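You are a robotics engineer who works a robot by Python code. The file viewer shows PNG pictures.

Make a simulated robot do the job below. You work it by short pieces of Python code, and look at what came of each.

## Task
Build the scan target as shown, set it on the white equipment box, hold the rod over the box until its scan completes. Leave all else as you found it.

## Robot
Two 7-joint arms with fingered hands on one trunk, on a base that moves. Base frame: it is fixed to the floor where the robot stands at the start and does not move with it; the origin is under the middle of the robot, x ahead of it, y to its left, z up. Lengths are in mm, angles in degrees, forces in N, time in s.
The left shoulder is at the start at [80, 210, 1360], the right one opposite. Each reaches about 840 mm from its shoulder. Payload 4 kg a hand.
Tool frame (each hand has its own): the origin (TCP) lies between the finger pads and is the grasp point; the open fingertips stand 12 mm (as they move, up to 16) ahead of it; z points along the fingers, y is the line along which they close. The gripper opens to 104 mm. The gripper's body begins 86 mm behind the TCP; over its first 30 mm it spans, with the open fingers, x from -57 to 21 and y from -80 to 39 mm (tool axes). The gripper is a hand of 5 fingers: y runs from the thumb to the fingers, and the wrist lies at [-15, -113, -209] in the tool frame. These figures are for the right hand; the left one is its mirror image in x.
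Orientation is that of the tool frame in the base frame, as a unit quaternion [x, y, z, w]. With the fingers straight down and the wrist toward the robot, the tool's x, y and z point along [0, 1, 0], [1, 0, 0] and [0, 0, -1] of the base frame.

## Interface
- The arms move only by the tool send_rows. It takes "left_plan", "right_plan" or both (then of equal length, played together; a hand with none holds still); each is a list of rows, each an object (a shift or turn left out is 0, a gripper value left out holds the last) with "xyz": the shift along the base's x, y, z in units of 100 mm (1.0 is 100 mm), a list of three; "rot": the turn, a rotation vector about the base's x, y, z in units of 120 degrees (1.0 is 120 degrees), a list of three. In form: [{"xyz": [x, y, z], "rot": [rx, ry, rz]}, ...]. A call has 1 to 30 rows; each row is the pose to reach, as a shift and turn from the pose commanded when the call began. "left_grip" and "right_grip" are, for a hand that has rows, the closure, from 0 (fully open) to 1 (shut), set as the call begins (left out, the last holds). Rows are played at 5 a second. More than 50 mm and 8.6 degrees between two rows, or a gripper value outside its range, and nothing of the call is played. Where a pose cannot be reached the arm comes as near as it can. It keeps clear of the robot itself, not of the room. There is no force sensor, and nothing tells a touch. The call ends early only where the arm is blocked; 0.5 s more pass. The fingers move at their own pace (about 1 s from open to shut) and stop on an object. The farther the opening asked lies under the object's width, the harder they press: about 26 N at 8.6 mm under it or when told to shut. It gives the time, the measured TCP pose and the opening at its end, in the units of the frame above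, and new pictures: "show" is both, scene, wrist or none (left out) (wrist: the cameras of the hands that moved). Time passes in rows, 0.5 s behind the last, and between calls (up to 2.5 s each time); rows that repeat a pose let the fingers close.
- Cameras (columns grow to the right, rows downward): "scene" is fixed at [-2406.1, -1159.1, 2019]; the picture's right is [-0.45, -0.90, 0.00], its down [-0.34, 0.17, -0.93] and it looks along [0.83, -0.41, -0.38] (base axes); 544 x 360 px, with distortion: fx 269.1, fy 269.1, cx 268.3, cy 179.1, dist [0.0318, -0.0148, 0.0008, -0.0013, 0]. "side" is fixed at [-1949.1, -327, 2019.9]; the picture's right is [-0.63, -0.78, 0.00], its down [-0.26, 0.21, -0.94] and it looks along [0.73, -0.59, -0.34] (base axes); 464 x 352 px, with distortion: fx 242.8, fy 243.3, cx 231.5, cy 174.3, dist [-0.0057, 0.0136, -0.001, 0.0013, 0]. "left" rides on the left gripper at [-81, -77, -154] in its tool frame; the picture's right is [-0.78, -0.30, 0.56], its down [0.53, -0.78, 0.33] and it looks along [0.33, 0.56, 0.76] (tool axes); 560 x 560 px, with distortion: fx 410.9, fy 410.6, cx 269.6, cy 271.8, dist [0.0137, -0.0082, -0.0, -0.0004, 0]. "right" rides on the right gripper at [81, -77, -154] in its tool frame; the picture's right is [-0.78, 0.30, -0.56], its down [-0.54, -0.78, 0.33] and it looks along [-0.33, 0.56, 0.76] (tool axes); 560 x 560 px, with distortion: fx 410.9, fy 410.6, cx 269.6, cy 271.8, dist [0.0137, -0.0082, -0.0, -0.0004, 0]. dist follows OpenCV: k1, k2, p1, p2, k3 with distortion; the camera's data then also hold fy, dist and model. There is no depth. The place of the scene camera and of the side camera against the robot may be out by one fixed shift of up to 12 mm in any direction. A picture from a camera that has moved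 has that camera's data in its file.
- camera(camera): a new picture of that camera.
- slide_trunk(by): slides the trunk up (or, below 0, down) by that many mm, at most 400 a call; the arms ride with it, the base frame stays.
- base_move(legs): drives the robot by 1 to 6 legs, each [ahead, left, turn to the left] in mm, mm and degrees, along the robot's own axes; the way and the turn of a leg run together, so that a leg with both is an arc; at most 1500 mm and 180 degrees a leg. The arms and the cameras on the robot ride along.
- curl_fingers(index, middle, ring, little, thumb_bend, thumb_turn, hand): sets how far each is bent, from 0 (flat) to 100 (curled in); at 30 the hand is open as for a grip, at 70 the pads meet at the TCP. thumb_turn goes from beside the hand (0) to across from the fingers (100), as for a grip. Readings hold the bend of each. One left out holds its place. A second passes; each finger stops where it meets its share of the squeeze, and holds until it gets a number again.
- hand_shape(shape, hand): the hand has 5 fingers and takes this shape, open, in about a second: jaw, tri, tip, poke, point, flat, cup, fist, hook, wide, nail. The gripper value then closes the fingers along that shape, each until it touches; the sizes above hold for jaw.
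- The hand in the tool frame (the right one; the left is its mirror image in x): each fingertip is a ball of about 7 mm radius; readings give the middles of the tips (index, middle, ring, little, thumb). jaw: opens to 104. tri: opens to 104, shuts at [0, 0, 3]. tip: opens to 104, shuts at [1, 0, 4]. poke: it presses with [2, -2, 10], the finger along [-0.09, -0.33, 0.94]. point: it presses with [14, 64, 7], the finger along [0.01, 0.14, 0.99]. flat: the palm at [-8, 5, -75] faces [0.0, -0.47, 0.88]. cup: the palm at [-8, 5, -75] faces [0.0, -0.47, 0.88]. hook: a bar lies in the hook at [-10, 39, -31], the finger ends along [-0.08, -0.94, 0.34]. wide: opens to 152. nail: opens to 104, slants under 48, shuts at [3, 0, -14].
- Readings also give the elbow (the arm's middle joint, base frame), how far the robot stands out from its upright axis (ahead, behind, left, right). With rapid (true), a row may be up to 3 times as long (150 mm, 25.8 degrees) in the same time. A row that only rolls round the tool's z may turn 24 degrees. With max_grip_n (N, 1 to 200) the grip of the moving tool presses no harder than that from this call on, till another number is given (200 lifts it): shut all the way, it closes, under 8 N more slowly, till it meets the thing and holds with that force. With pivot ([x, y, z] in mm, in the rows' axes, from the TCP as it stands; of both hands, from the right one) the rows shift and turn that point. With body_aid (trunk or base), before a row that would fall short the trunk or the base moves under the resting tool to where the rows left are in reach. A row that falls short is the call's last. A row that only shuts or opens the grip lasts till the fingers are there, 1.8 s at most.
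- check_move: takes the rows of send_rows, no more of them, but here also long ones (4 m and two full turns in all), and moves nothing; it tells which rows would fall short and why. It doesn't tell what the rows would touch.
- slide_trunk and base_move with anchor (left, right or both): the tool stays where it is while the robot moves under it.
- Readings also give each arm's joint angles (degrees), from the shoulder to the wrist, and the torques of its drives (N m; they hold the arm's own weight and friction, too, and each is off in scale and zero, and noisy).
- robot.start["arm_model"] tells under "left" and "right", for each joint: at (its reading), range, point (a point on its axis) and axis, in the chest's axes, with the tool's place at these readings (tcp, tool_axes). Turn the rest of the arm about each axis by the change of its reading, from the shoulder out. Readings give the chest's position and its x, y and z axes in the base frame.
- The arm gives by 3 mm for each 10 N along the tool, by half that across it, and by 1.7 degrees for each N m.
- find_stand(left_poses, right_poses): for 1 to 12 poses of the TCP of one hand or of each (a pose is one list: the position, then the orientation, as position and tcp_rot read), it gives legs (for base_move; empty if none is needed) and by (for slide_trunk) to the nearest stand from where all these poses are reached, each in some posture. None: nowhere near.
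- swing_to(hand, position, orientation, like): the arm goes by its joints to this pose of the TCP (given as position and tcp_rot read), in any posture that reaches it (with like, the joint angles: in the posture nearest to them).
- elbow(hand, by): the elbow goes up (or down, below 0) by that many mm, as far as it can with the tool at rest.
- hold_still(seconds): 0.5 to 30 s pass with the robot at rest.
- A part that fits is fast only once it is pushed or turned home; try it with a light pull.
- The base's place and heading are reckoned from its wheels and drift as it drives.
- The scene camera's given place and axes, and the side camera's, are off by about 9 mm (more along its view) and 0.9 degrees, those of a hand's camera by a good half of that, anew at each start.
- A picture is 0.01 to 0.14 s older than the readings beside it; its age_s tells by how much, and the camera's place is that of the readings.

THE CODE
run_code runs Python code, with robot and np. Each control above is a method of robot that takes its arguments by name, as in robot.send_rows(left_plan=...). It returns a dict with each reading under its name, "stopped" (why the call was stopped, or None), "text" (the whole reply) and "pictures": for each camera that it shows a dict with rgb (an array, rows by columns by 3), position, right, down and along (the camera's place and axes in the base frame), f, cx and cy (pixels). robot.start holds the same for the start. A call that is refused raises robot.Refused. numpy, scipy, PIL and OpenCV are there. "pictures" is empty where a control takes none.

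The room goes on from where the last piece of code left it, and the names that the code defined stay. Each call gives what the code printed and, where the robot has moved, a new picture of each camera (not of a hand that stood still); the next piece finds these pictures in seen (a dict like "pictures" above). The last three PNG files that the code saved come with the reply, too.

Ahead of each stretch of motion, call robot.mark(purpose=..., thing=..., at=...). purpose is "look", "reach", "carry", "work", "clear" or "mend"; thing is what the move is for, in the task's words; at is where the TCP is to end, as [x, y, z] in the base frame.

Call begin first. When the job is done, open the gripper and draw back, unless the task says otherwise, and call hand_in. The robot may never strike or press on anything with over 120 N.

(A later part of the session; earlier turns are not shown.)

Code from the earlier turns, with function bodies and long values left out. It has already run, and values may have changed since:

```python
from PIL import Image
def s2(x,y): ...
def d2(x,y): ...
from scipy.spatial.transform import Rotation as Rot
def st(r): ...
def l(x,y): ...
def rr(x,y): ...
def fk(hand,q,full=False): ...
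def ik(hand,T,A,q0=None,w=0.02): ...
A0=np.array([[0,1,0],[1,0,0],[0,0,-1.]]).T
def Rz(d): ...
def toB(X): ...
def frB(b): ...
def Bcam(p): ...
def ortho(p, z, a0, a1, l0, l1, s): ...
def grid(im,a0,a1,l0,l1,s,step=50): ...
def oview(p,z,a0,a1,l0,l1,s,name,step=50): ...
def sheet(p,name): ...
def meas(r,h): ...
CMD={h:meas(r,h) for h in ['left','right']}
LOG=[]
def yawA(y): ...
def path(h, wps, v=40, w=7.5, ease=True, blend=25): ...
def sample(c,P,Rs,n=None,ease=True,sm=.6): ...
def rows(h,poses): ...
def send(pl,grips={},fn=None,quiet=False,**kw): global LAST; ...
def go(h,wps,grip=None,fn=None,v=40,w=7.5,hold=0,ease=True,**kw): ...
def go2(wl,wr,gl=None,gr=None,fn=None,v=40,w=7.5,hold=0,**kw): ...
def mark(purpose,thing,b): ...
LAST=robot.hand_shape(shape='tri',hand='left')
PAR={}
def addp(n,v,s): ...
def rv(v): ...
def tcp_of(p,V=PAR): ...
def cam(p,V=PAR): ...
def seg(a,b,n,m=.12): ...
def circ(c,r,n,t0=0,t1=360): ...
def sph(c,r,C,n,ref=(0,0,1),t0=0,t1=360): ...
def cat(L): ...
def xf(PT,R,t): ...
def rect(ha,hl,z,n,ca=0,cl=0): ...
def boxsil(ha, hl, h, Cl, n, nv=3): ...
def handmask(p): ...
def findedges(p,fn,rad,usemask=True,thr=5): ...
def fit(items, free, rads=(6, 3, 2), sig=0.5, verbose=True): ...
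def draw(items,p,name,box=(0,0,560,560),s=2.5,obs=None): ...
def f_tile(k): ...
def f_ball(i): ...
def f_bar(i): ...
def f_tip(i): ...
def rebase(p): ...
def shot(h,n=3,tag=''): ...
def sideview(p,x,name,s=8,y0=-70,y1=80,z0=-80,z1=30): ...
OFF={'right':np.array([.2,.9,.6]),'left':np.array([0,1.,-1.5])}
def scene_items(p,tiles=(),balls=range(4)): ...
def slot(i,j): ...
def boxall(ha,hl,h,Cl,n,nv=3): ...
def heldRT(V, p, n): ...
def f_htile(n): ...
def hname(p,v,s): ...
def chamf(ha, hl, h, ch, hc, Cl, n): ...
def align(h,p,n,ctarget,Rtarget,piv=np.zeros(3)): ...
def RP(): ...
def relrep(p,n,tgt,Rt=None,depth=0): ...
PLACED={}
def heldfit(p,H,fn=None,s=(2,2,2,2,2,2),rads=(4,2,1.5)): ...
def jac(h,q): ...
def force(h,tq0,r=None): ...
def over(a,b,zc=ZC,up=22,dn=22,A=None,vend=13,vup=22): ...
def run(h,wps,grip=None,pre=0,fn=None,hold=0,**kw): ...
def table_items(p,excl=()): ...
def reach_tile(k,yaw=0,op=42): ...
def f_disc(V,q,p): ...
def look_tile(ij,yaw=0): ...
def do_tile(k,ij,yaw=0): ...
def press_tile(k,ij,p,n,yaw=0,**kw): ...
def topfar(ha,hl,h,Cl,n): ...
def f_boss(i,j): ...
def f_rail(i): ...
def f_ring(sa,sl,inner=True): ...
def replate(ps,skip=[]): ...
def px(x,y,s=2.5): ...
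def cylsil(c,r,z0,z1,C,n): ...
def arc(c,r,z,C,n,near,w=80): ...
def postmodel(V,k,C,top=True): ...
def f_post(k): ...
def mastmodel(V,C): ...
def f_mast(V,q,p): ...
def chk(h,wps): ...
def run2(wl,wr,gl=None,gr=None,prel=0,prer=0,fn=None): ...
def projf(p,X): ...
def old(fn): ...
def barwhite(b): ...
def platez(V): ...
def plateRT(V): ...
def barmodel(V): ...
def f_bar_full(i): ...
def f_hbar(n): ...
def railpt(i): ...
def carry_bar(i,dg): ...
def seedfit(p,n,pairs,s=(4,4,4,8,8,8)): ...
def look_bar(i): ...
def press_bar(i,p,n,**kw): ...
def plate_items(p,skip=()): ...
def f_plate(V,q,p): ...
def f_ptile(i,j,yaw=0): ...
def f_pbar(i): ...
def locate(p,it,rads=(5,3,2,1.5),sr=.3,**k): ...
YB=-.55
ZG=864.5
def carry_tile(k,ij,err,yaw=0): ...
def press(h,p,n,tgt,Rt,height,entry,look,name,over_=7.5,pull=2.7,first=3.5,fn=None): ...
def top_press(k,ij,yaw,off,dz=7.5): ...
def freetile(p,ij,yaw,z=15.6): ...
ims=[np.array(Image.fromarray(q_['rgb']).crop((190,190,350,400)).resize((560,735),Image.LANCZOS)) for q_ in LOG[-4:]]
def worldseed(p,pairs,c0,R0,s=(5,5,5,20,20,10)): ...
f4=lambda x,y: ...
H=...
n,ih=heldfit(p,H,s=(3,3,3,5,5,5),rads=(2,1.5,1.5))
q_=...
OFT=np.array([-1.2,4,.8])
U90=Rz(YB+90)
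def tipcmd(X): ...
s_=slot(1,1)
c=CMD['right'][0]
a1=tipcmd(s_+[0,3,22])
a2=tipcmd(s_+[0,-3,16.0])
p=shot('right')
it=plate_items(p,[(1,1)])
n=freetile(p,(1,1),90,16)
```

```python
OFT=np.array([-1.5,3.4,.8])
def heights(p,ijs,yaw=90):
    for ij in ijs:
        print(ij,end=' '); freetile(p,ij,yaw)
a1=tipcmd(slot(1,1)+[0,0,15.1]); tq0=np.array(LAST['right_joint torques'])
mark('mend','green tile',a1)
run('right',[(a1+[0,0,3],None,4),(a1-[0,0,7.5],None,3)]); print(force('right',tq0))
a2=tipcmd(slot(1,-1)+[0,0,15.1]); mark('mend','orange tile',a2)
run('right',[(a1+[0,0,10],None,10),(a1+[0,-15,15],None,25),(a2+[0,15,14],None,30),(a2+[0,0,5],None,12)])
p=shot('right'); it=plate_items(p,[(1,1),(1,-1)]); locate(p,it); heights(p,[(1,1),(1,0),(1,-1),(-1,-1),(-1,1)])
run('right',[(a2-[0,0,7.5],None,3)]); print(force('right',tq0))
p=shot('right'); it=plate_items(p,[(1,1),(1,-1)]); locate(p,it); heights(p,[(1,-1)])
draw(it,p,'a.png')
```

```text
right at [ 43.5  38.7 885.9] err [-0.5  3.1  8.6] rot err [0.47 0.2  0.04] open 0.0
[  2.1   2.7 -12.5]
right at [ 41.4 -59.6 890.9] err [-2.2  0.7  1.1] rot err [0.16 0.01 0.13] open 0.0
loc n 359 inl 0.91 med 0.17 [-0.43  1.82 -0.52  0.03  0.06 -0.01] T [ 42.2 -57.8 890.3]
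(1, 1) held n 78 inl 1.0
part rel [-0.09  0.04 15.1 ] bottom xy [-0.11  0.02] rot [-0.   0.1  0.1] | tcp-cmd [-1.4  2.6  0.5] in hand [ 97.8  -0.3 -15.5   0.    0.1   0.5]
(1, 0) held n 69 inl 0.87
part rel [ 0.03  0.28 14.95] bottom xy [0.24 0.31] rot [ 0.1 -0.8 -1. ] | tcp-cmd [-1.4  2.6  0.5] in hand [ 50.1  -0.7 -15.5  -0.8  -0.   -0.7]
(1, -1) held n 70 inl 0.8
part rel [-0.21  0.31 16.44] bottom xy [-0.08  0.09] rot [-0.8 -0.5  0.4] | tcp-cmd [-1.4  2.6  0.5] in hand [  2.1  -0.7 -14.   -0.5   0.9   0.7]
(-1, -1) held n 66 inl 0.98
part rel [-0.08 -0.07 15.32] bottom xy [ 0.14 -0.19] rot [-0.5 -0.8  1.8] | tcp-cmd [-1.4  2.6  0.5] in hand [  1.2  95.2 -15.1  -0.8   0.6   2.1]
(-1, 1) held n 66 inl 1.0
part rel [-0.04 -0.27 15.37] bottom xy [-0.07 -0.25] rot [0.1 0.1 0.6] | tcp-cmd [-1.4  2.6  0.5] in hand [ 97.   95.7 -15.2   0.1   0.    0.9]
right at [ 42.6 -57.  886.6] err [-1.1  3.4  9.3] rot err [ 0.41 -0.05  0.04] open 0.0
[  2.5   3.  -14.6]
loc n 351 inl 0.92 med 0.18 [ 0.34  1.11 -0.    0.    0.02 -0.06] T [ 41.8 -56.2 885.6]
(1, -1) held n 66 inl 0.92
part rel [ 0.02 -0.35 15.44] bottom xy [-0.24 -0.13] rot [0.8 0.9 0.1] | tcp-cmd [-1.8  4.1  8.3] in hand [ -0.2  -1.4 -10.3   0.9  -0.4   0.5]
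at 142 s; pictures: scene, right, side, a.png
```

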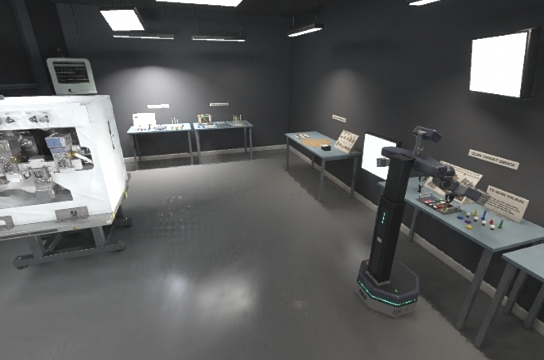

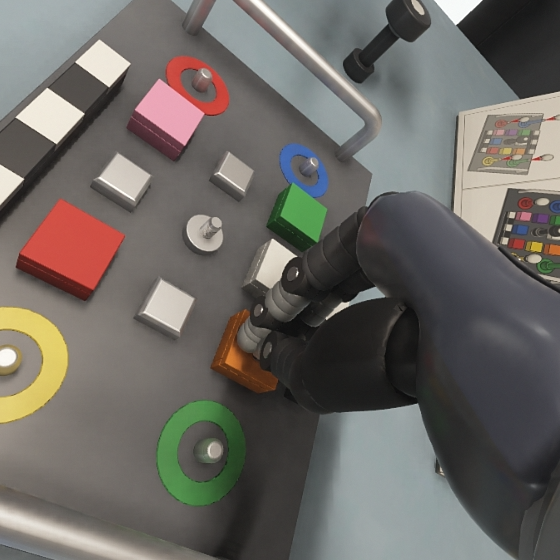

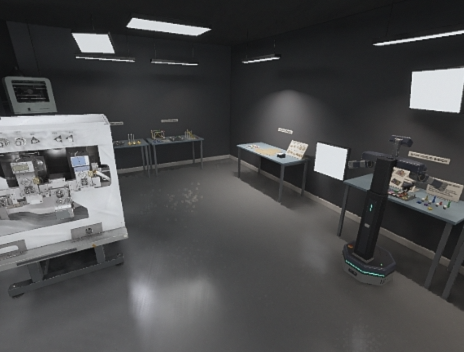

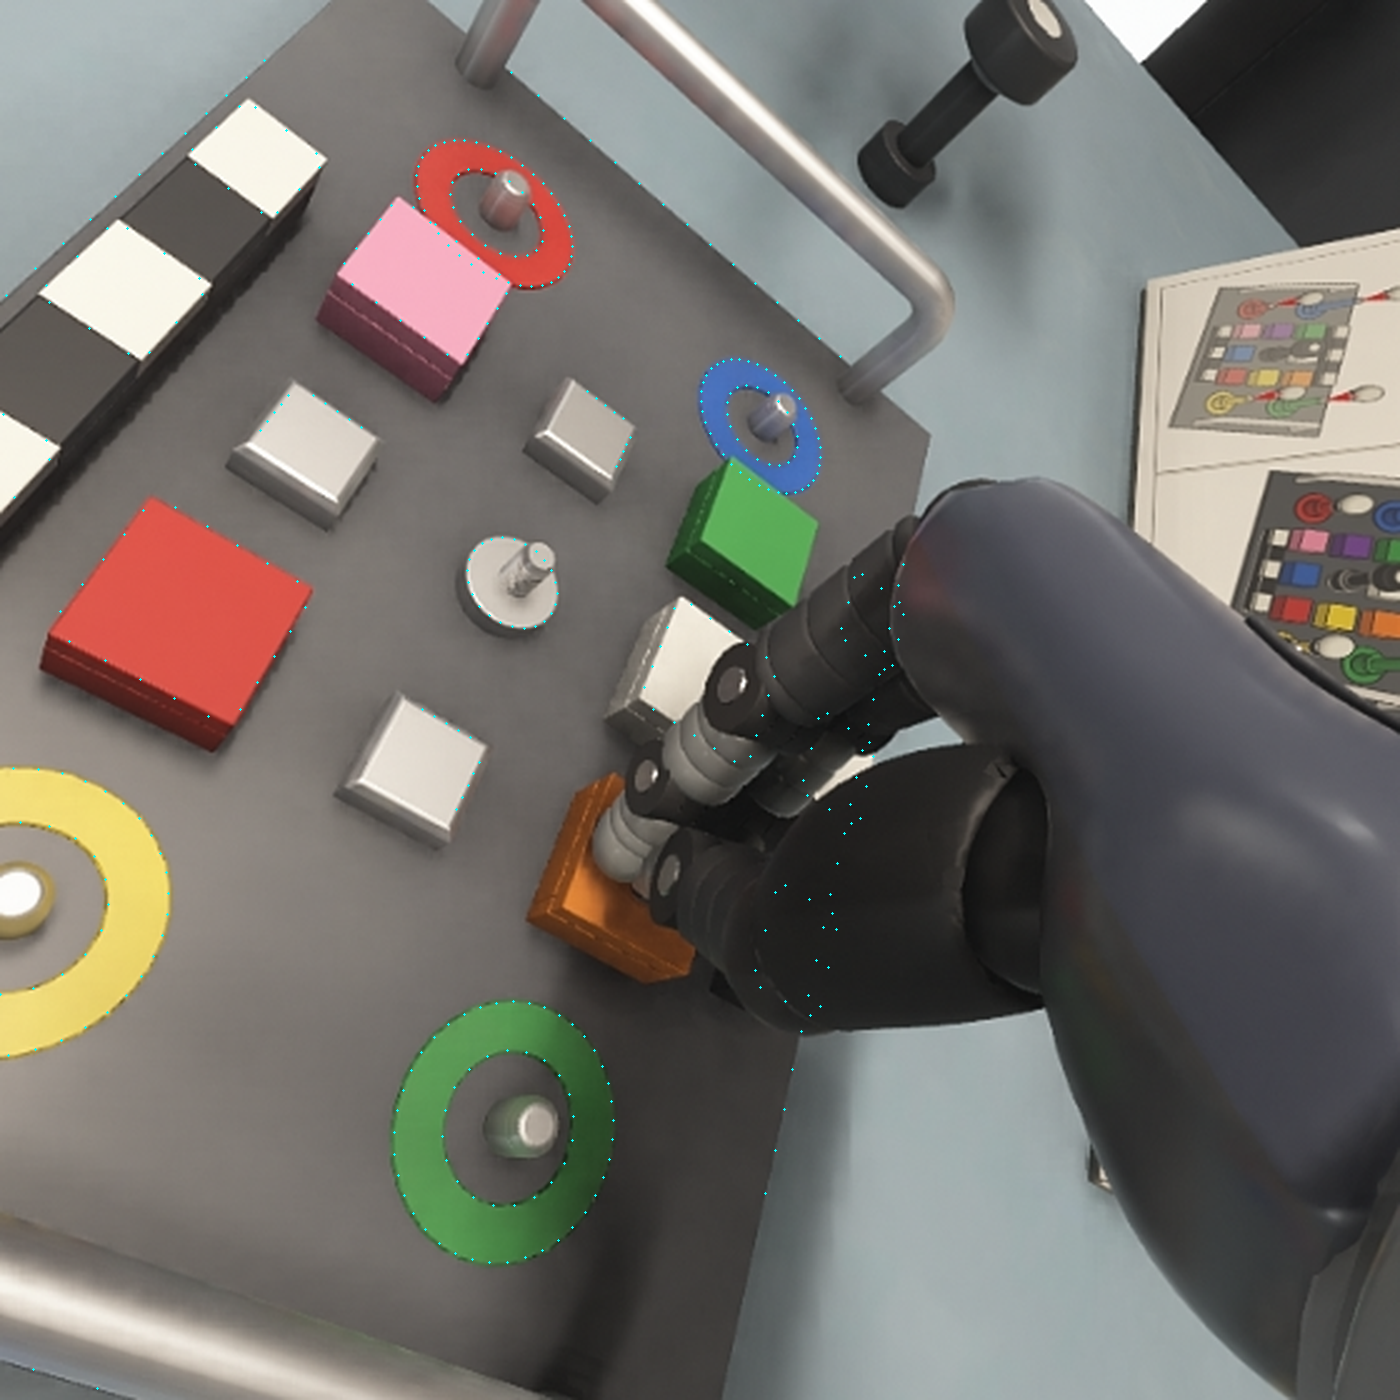

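```python
PLACED[(1,1)]='green'
def reach_tile(k,yaw=0,op=42,pre=2,up=22):
    t=PAR['t_'+k]; U=Rz(YB+yaw); g=np.array([t[0],t[1],ZG+.5])+U@np.array([1,0,0])-OFF['right']
    mark('reach',k+' tile',g)
    run('right',over(CMD['right'][0],g,A=U@A0,zc=945,up=up),grip=1-op/104,pre=pre)
    p=shot('right',tag='pre '+k); it=table_items(p); locate(p,it,rads=(6,3,1.5))
    err=tcp_of(p)[0]-(g+OFF['right']); print('grasp err',err.round(1)); return p,it,err
OFF['right']=np.array([-2.,3.,.8]); H0=np.array([-2.3,0,2.0,0,0,0])
mark('clear','orange tile',CMD['right'][0]+[0,0,40])
run('right',[(CMD['right'][0]+[0,0,14],None,10),(CMD['right'][0]+[-3,-12,42],None,25)])
p=shot('right'); it=plate_items(p,[(1,-1)]); locate(p,it); heights(p,[(1,1),(1,0),(1,-1)])
if heldRT(PAR,p,'h%d'%p['id'])[1][2]-slot(1,-1)[2]<15.9:
    p,it,err=reach_tile('blue',90,pre=0,up=10)
    if abs(err).max()<3.5: p,n=carry_tile('blue',(-1,0),err,90)
```

```text
right at [ 38.3 -70.7 919.6] err [-2.3  1.6  0.3] rot err [-0.    0.    0.04] open 0.0
loc n 403 inl 0.96 med 0.18 [-1.17  1.36 -0.65  0.01 -0.06 -0.01] T [ 38.6 -69.9 920. ]
(1, 1) held n 78 inl 1.0
part rel [-0.11  0.03 15.1 ] bottom xy [-0.12  0.01] rot [-0.   0.   0.1] | tcp-cmd [-2.   2.5  0.7] in hand [110.   -3.7 -45.1   0.1   0.1   0.4]
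(1, 0) held n 68 inl 0.88
part rel [-0.13 -0.09 15.32] bottom xy [ 0.04 -0.07] rot [ 0.1 -0.6 -1.5] | tcp-cmd [-2.   2.5  0.7] in hand [ 61.8  -3.9 -44.9  -0.6  -0.   -1.1]
(1, -1) held n 78 inl 0.95
part rel [-0.18 -0.26 15.41] bottom xy [-0.17 -0.13] rot [ 0.5 -0.  -0. ] | tcp-cmd [-2.   2.5  0.7] in hand [ 13.7  -4.2 -44.7   0.   -0.4   0.3]
right at [ -25.1 -239.   864.7] err [-0.7  0.9  0.5] rot err [0.07 0.09 0.04] open 41.3
loc n 202 inl 0.88 med 0.22 [-0.5   0.75 -0.14  0.1   0.12 -0.03] T [ -26.3 -237.6  864.5]
grasp err [ 0.1 -0.7 -0.5]
right at [-51.4  -5.4 887.7] err [0.  2.9 1.3] rot err [0.   0.   0.04] open 19.9
loc n 153 inl 0.92 med 0.26 [-0.45  2.62 -0.61  0.14 -0.23  0.01] T [-51.9  -4.5 886.6]
held n 64 inl 0.91
part rel [ 0.41  0.59 28.78] bottom xy [1.03 0.29] rot [-1.2 -2.3  3.2] | tcp-cmd [-0.5  3.7  0.2] in hand [-2.4  0.3  2.1 -2.1  1.4  3.5]
at 152 s; pictures: scene, right, side, a.png
```

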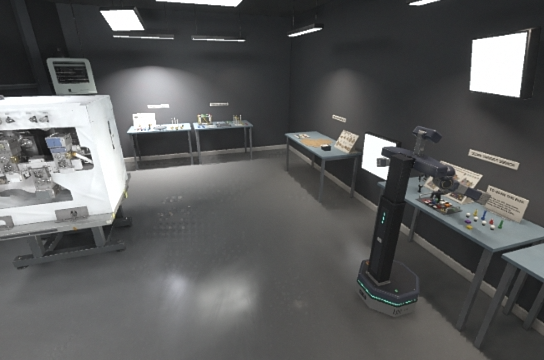

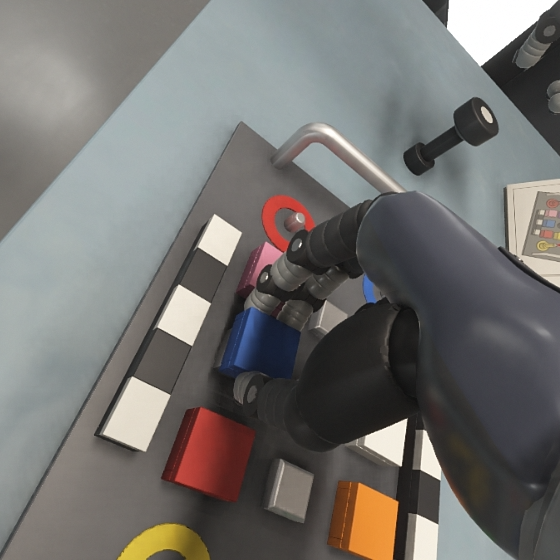

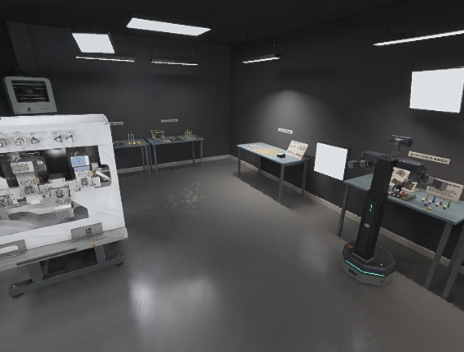

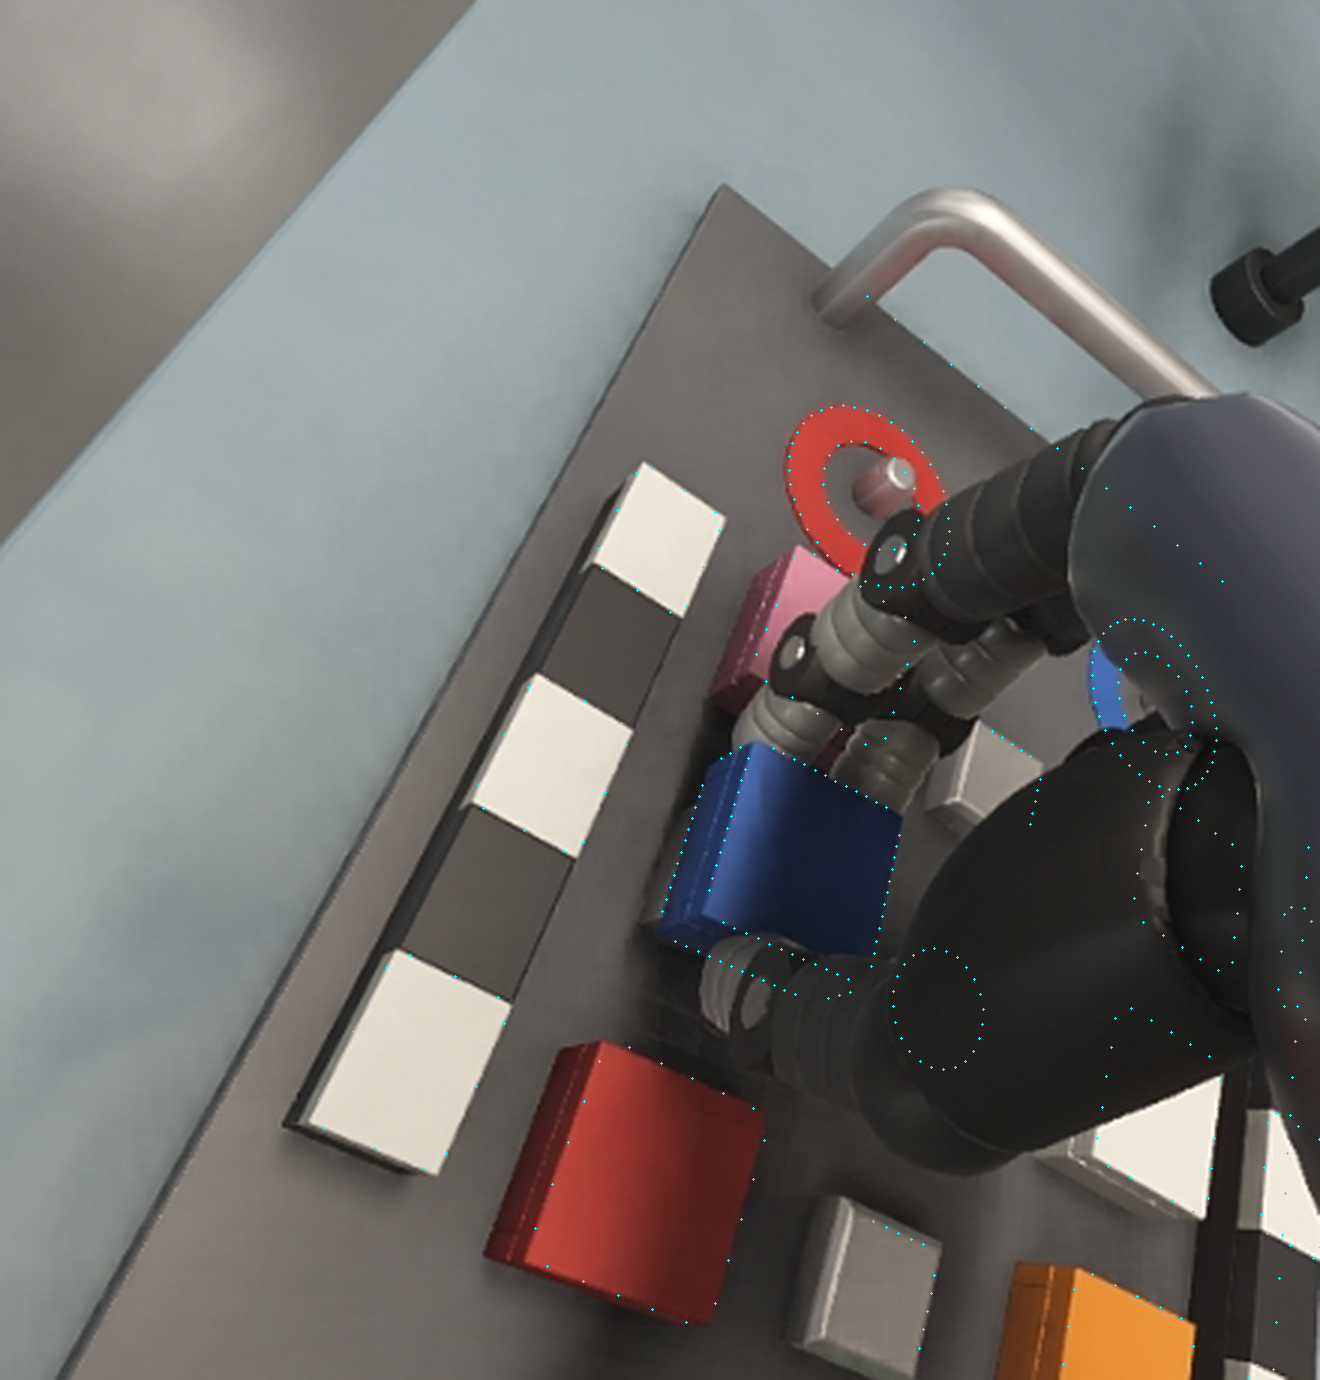

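```python
pos,A=align('right',p,n,slot(-1,0)+[0,0,15.1],RP()@Rz(90)); mark('carry','blue tile',pos+[0,0,5.5]); tq0=np.array(LAST['right_joint torques'])
go('right',[(pos+[0,0,10.5],A,3.5),(pos+[0,0,5.3],None,3)],quiet=True); print(force('right',tq0))
p,n=look_tile((-1,0),90)(PAR[n]); R,c=heldRT(PAR,p,n); dz=(c-slot(-1,0))[2]-15.1
if dz<6.8 and abs((c-slot(-1,0))[:2]).max()<1.5:
    OFT=np.array([-1,3.8,.6]); a1=tipcmd(slot(-1,0)+[0,0,15.1]); c=CMD['right'][0]; mark('work','blue tile',a1)
    run('right',[((c[0],c[1],a1[2]+4),None,6),(a1+[0,0,8],U90@A0,6)],grip=1-33.5/104,pre=2)
    p=shot('right',2); locate(p,plate_items(p,[(-1,0)])); heights(p,[(-1,0),(-1,-1),(-1,1)]); draw([],p,'a.png',(100,200,400,560),3)
```

```text
[-2.  -0.6 -2.1]
loc n 148 inl 0.9 med 0.25 [-0.08  0.88 -0.82  0.08 -0.34  0.02] T [-52.8  -5.4 878.9]
held n 63 inl 0.92
part rel [-0.75 -0.32 21.12] bottom xy [-0.34 -0.18] rot [ 0.5 -1.5  1.1] | tcp-cmd [-1.   3.4  0.8] in hand [-2.4  0.5  2.1 -3.7  0.9  4.5]
right at [-53.4 -11.3 894.1] err [-0.8  1.   1.1] rot err [-0.01  0.16  0.04] open 33.6
loc n 165 inl 0.89 med 0.26 [-0.02  2.63 -0.33  0.14 -0.21 -0.04] T [-53.6  -9.5 893. ]
(-1, 0) held n 70 inl 0.97
part rel [ 0.11 -0.08 16.  ] bottom xy [ 0.13 -0.17] rot [-0.3 -0.1 -0.2] | tcp-cmd [-1.   2.8  0. ] in hand [  1.9  -1.1 -17.1  -0.1   0.5   0.1]
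(-1, -1) held n 75 inl 0.95
part rel [-0.13  0.01 14.81] bottom xy [-0.12 -0.09] rot [-0.4 -0.   1.9] | tcp-cmd [-1.   2.8  0. ] in hand [-46.1  -1.  -18.2  -0.    0.5   2.1]
(-1, 1) held n 69 inl 0.87
part rel [-0.18  0.36 14.66] bottom xy [-0.14  0.32] rot [-0.2 -0.2  0.4] | tcp-cmd [-1.   2.8  0. ] in hand [ 50.3  -0.6 -18.6  -0.2   0.3   0.7]
at 155 s; pictures: scene, right, side, a.png
```

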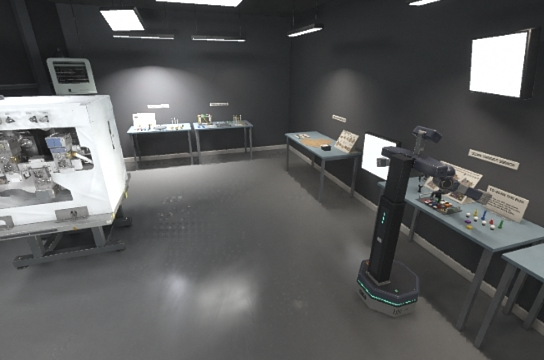

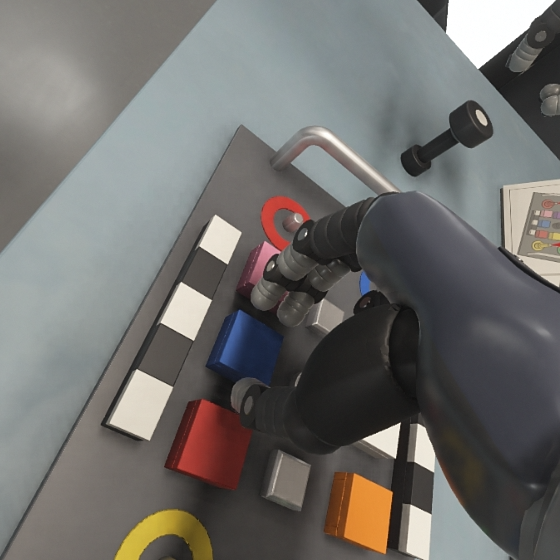

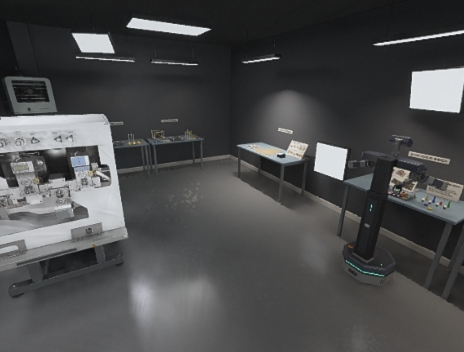

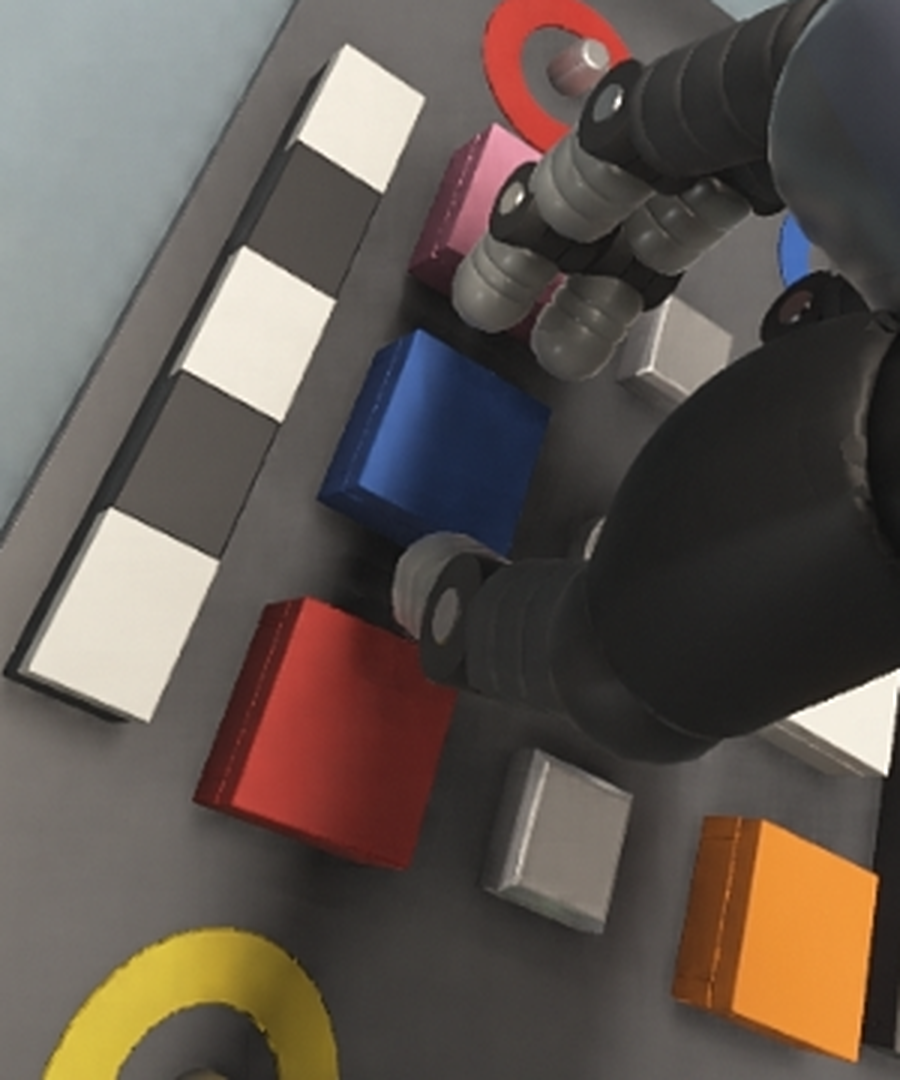

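```python
tq0=np.array(LAST['right_joint torques'])
run('right',[(a1+[0,0,2],None,4),(a1-[0,0,7.5],None,3)],grip=1.0,pre=2); print(force('right',tq0))
mark('clear','blue tile',a1+[0,0,35])
run('right',[(a1+[0,0,7],None,10),(a1+[2,-12,35],None,25)])
p=shot('right'); locate(p,plate_items(p,[(-1,0)])); heights(p,[(-1,-1),(-1,1),(-1,0)])
if heldRT(PAR,p,'h%d'%p['id'])[1][2]-slot(-1,0)[2]<15.6:
    PLACED[(-1,0)]='blue'
    p,it,err=reach_tile('purple',90,pre=0,up=10)
    if abs(err).max()<3.5: p,n=carry_tile('purple',(0,1),err,90)
```

```text
right at [-52.8  -9.5 885.6] err [-0.1  2.9  8.1] rot err [0.47 0.2  0.04] open 0.0
[ -0.3  -0.9 -13.9]
right at [-50.7 -25.1 922.3] err [-0.  -0.7  2.3] rot err [0.07 0.09 0.2 ] open 0.0
loc n 234 inl 0.95 med 0.22 [-0.13  1.42 -0.53  0.06 -0.21  0.06] T [-51.9 -22.4 920.2]
(-1, -1) held n 77 inl 1.0
part rel [ 0.03  0.08 14.64] bottom xy [ 0.04 -0.02] rot [-0.4 -0.   2.1] | tcp-cmd [-1.2  1.9  0.2] in hand [-33.2   0.6 -45.6  -0.    0.5   2.4]
(-1, 1) held n 74 inl 0.95
part rel [-0.3  -0.3  15.42] bottom xy [-0.31 -0.35] rot [-0.2  0.   0.4] | tcp-cmd [-1.2  1.9  0.2] in hand [ 62.4   1.4 -45.1   0.    0.4   0.7]
(-1, 0) held n 74 inl 0.93
part rel [ 0.01  0.09 14.76] bottom xy [0.03 0.03] rot [-0.2 -0.1  0.1] | tcp-cmd [-1.2  1.9  0.2] in hand [ 14.8   0.9 -45.6  -0.1   0.4   0.3]
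right at [ -26.7 -304.7  865.1] err [-1.7  0.   0.9] rot err [0.07 0.09 0.2 ] open 40.1
loc n 237 inl 0.88 med 0.19 [-1.08 -0.12  0.05  0.05  0.24 -0.03] T [ -27.1 -303.7  865.8]
grasp err [-0.1 -2.   0.8]
right at [ -3.7  43.7 887.9] err [-0.5  4.2  1.5] rot err [0.06 0.25 0.2 ] open 22.6
loc n 204 inl 0.94 med 0.21 [-0.19  2.51 -0.93  0.06  0.15  0.05] T [ -4.5  45.3 886.6]
held n 64 inl 0.86
part rel [ 1.19  4.22 28.27] bottom xy [1.39 3.93] rot [-1.1 -0.8  0.8] | tcp-cmd [-1.3  5.8  0.2] in hand [-0.8 -1.3  1.6 -1.1  1.1  1. ]
at 168 s; pictures: scene, right, side, a.png
```

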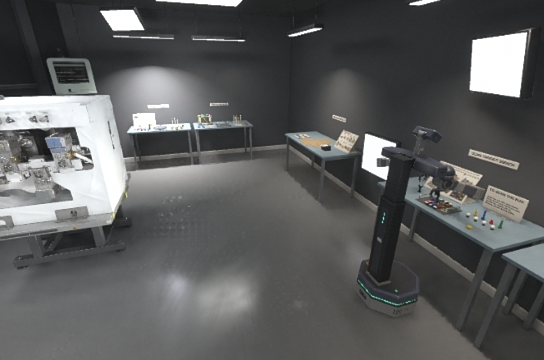

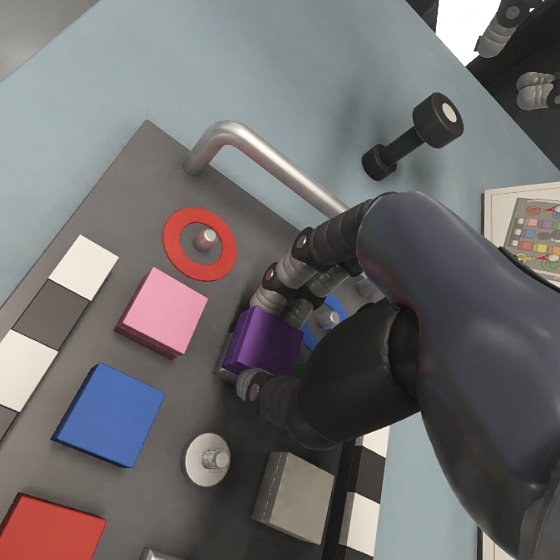

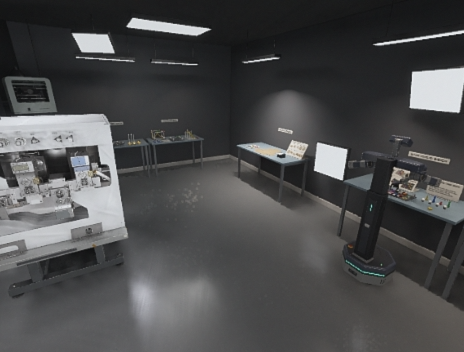

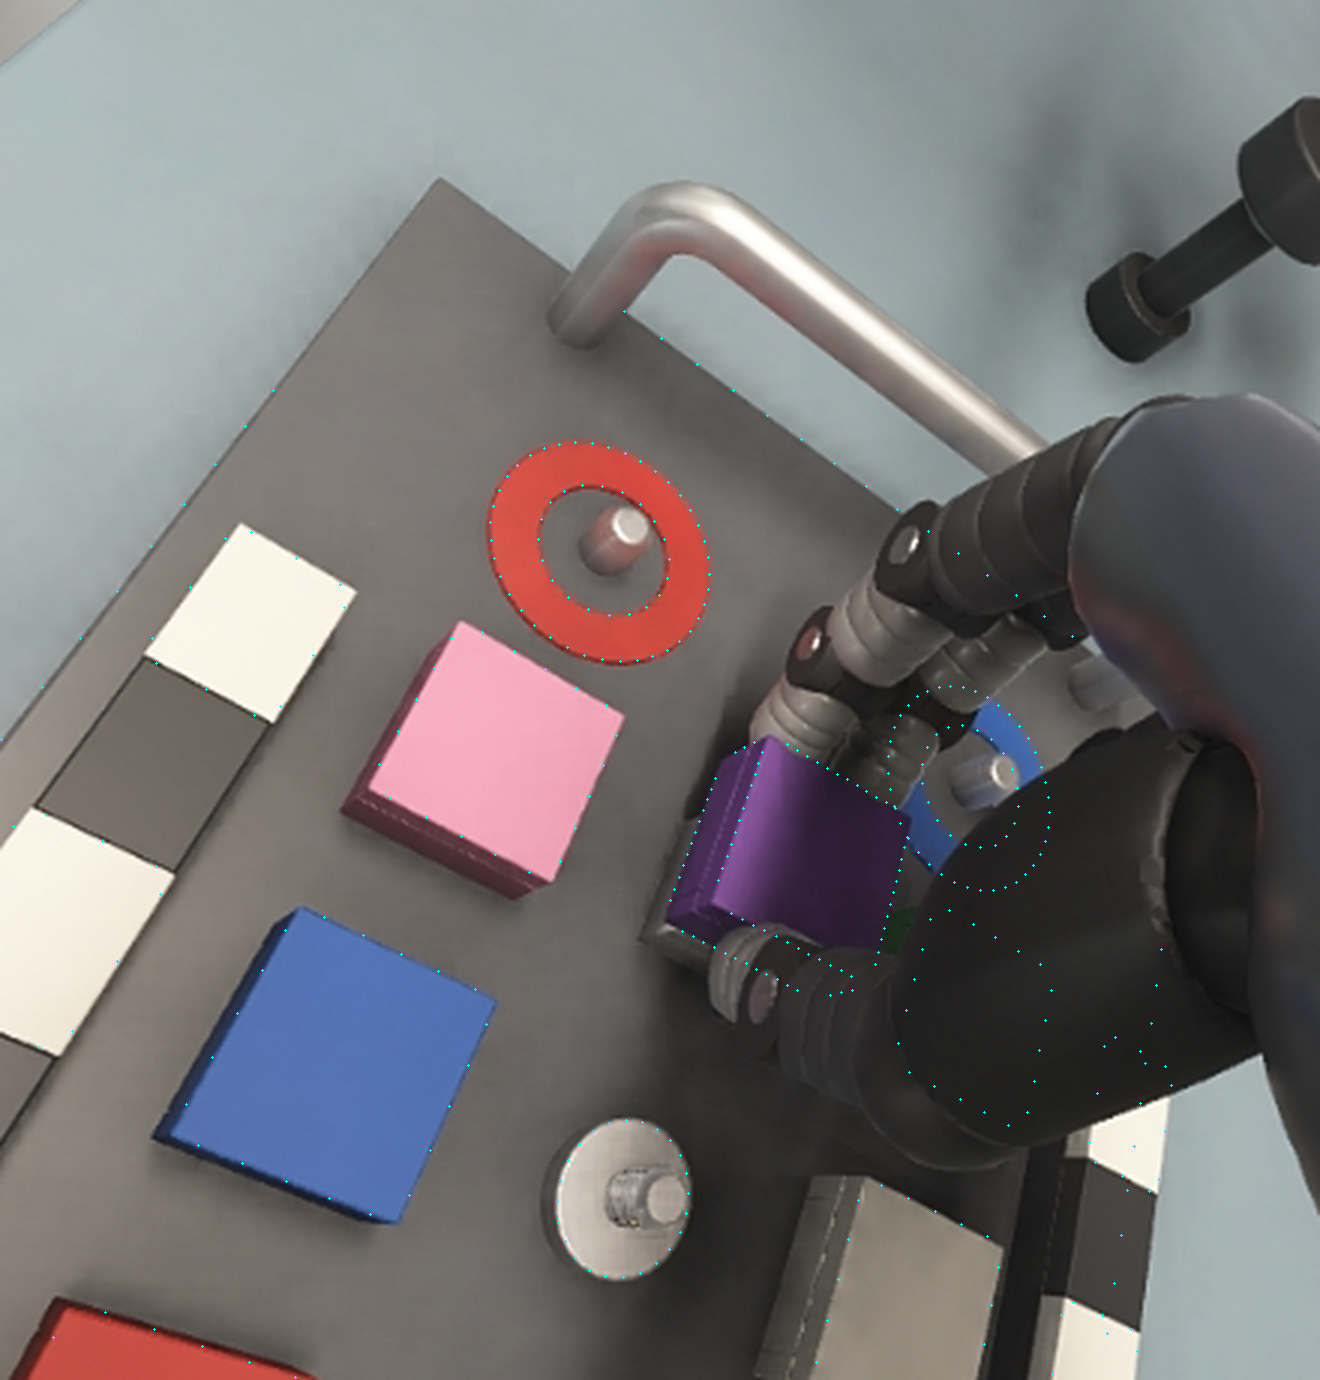

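```python
def prealign(h,p,n,tgt,Rt,z,look):
    pos,A=align(h,p,n,tgt+[0,0,z],Rt); go(h,[(pos,A,4)],quiet=True); return look(PAR[n])
p,n=prealign('right',p,n,slot(0,1),RP()@Rz(90),15.1+11.5,look_tile((0,1),90))
p,n,ok=press_tile('purple',(0,1),p,n,90); print(ok)
```

```text
loc n 202 inl 0.93 med 0.22 [0.36 1.2  0.93 0.03 0.05 0.09] T [ -6.1  40.4 884.9]
held n 65 inl 0.88
part rel [-0.65 -0.99 27.04] bottom xy [-0.7  -1.01] rot [-0.1  0.2 -0.3] | tcp-cmd [-1.7  5.   0.1] in hand [-1.1 -1.   2.1 -0.7  1.2  0.9]
F [-0.2 -0.1 -0.2]
loc n 197 inl 0.86 med 0.21 [ 1.66  2.08  0.1  -0.14  0.1   0.06] T [ -5.4  40.6 876.2]
held n 59 inl 0.92
part rel [ 0.1  -0.71 18.08] bottom xy [ 0.02 -0.8 ] rot [-0.3  0.3  0.1] | tcp-cmd [-1.7  4.2 -0.1] in hand [-1.  -1.1  1.8 -0.7  1.4  0.8]
F press [  2.5   2.4 -13.3]
loc n 194 inl 0.87 med 0.26 [ 1.98  0.84 -1.63 -0.08  0.1   0.01] T [ -5.4  41.  872.3]
held n 66 inl 0.92
part rel [-0.03 -0.01 15.19] bottom xy [-0.1  -0.05] rot [-0.2  0.3  0.1] | tcp-cmd [-1.7  4.7  6.6] in hand [-0.7 -0.9  2.8 -0.7  1.5  0.8]
F pull [ 1.6 -0.4  3.8]
loc n 197 inl 0.87 med 0.23 [-0.06  1.37  0.69  0.04  0.1   0.07] T [ -5.4  40.9 873.7]
held n 63 inl 0.9
part rel [-0.05 -0.03 15.23] bottom xy [-0.1 -0.2] rot [-0.6  0.2  0. ] | tcp-cmd [-1.6  4.5 -1.2] in hand [-0.6 -0.9  1.4 -0.5  1.6  0.6]
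dz after pull 0.13 rise 0.05 hand rise 1.48 of 2.7
True
at 172 s; pictures: scene, right, side, b.png
```

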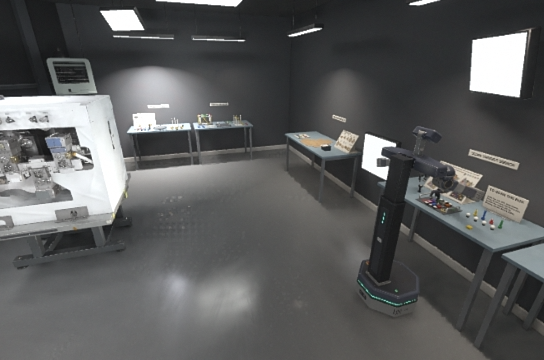

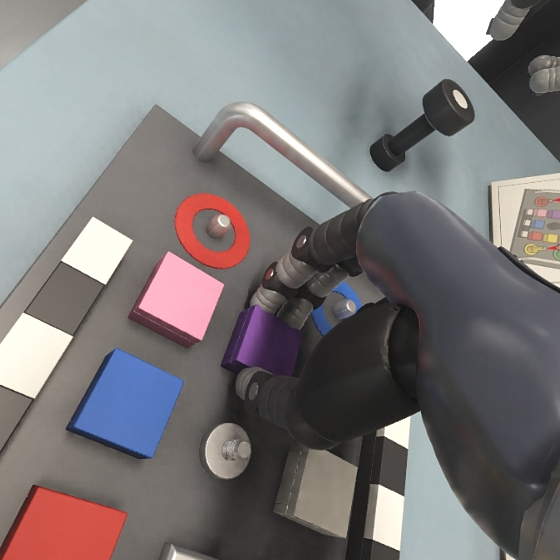

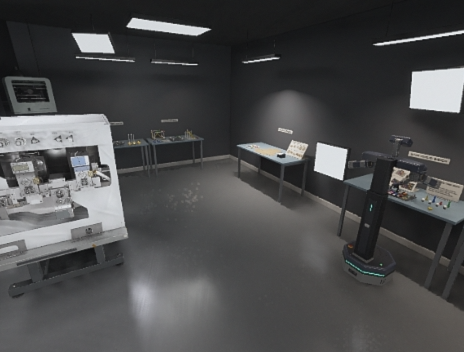

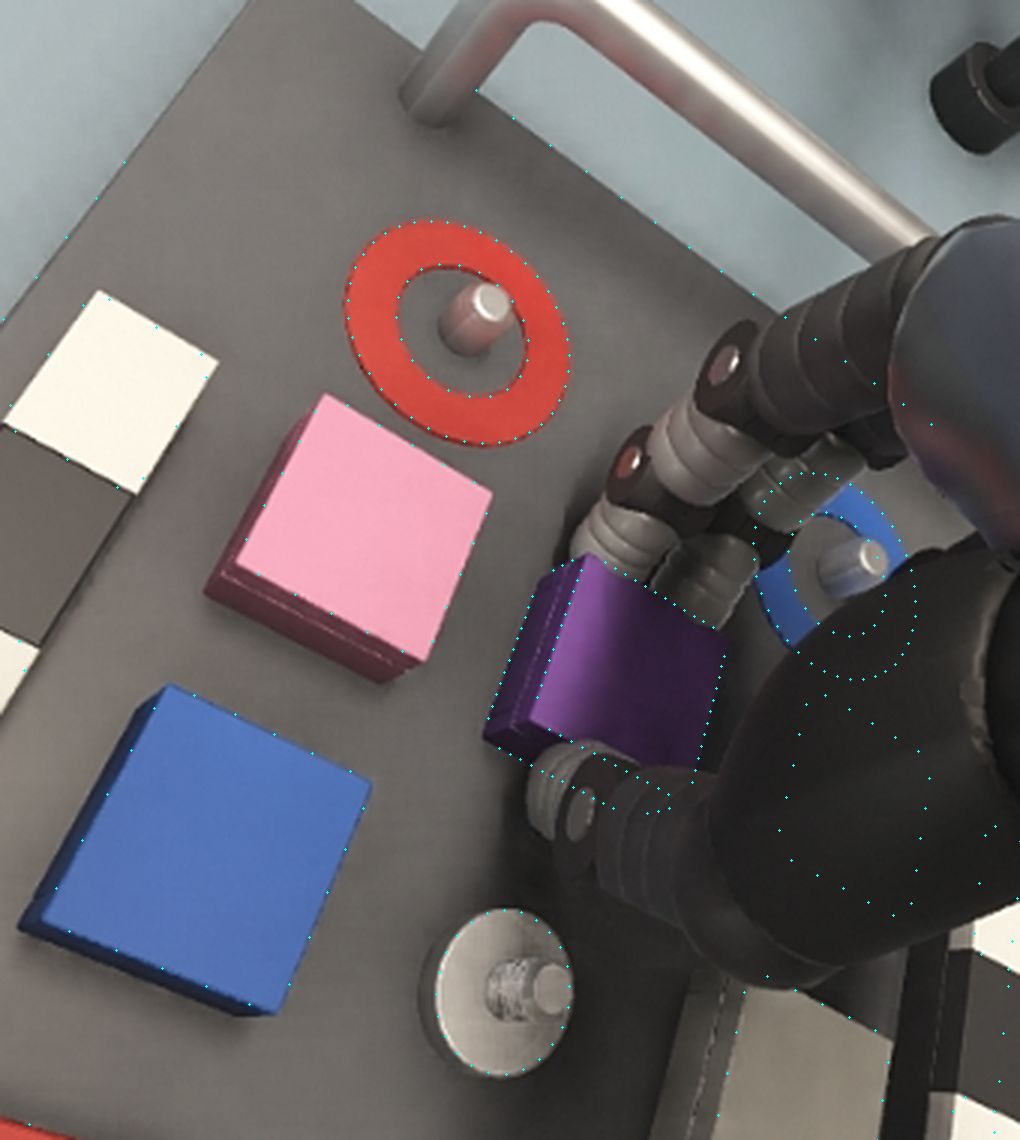

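```python
OFF['right']=np.array([-2.,2.,.8]); H0=np.array([-1.6,-.3,2.0,0,0,0])
p,it,err=reach_tile('yellow',90,op=39)
if abs(err).max()<3.5:
    p,n=carry_tile('yellow',(0,-1),err,90); R,c=heldRT(PAR,p,n); e=abs((c-slot(0,-1))[:2]).max()
    if e<5:
        if e>2.5: p,n=prealign('right',p,n,slot(0,-1),RP()@Rz(90),15.1+11.5,look_tile((0,-1),90))
        p,n,ok=press_tile('yellow',(0,-1),p,n,90); print(ok)
```

```text
right at [ -96.8 -367.1  864.9] err [-1.2  0.8  0.7] rot err [ 0.25 -0.06  0.04] open 39.7
loc n 219 inl 0.86 med 0.21 [-1.53  0.27  0.6   0.04  0.17  0.02] T [ -98.1 -366.   864.7]
grasp err [-0.5 -0.  -0.3]
right at [ -4.3 -55.1 886.9] err [-0.4  2.   0.5] rot err [ 0.09 -0.07  0.04] open 20.7
loc n 334 inl 0.94 med 0.16 [ 0.1   1.25 -0.5   0.06  0.01 -0.02] T [ -4.5 -52.8 886.2]
held n 62 inl 0.89
part rel [ 1.18  0.86 26.99] bottom xy [1.51 0.63] rot [-0.9 -1.2  0. ] | tcp-cmd [-0.6  4.4 -0.2] in hand [-2.1 -0.9  0.7 -1.1  1.   0.3]
F [-0.1 -0.5 -1. ]
loc n 325 inl 0.94 med 0.18 [ 0.17  1.54 -0.62 -0.04 -0.04  0.07] T [ -6.2 -54.2 879.1]
held n 61 inl 0.95
part rel [-0.15 -0.24 20.06] bottom xy [-0.28 -0.37] rot [-0.5  0.5 -0.2] | tcp-cmd [-1.1  3.8  1. ] in hand [-1.8 -1.2  0.9 -0.6  1.5  0.1]
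F press [ -0.6   0.4 -10.9]
loc n 330 inl 0.94 med 0.19 [-0.58  2.32 -0.88  0.1  -0.02  0.04] T [ -6.4 -53.9 872.8]
held n 61 inl 0.97
part rel [-0.29 -0.22 15.44] bottom xy [-0.3 -0.4] rot [-0.7  0.  -0.2] | tcp-cmd [-1.3  4.1  6.5] in hand [-2.  -1.2  2.5 -1.   2.   0.2]
F pull [-2.7 -4.2  3.8]
loc n 327 inl 0.94 med 0.21 [-0.07  1.63 -0.55  0.03 -0.05  0.07] T [ -6.5 -54.1 874.1]
held n 63 inl 0.9
part rel [-0.33 -0.27 15.56] bottom xy [-0.32 -0.51] rot [-0.9 -0.  -0.3] | tcp-cmd [-1.3  3.9 -1.2] in hand [-1.9 -1.3  1.4 -1.1  1.9  0. ]
dz after pull 0.46 rise 0.12 hand rise 1.21 of 2.7
True
at 185 s; pictures: scene, right, side, a.png, b.png
```

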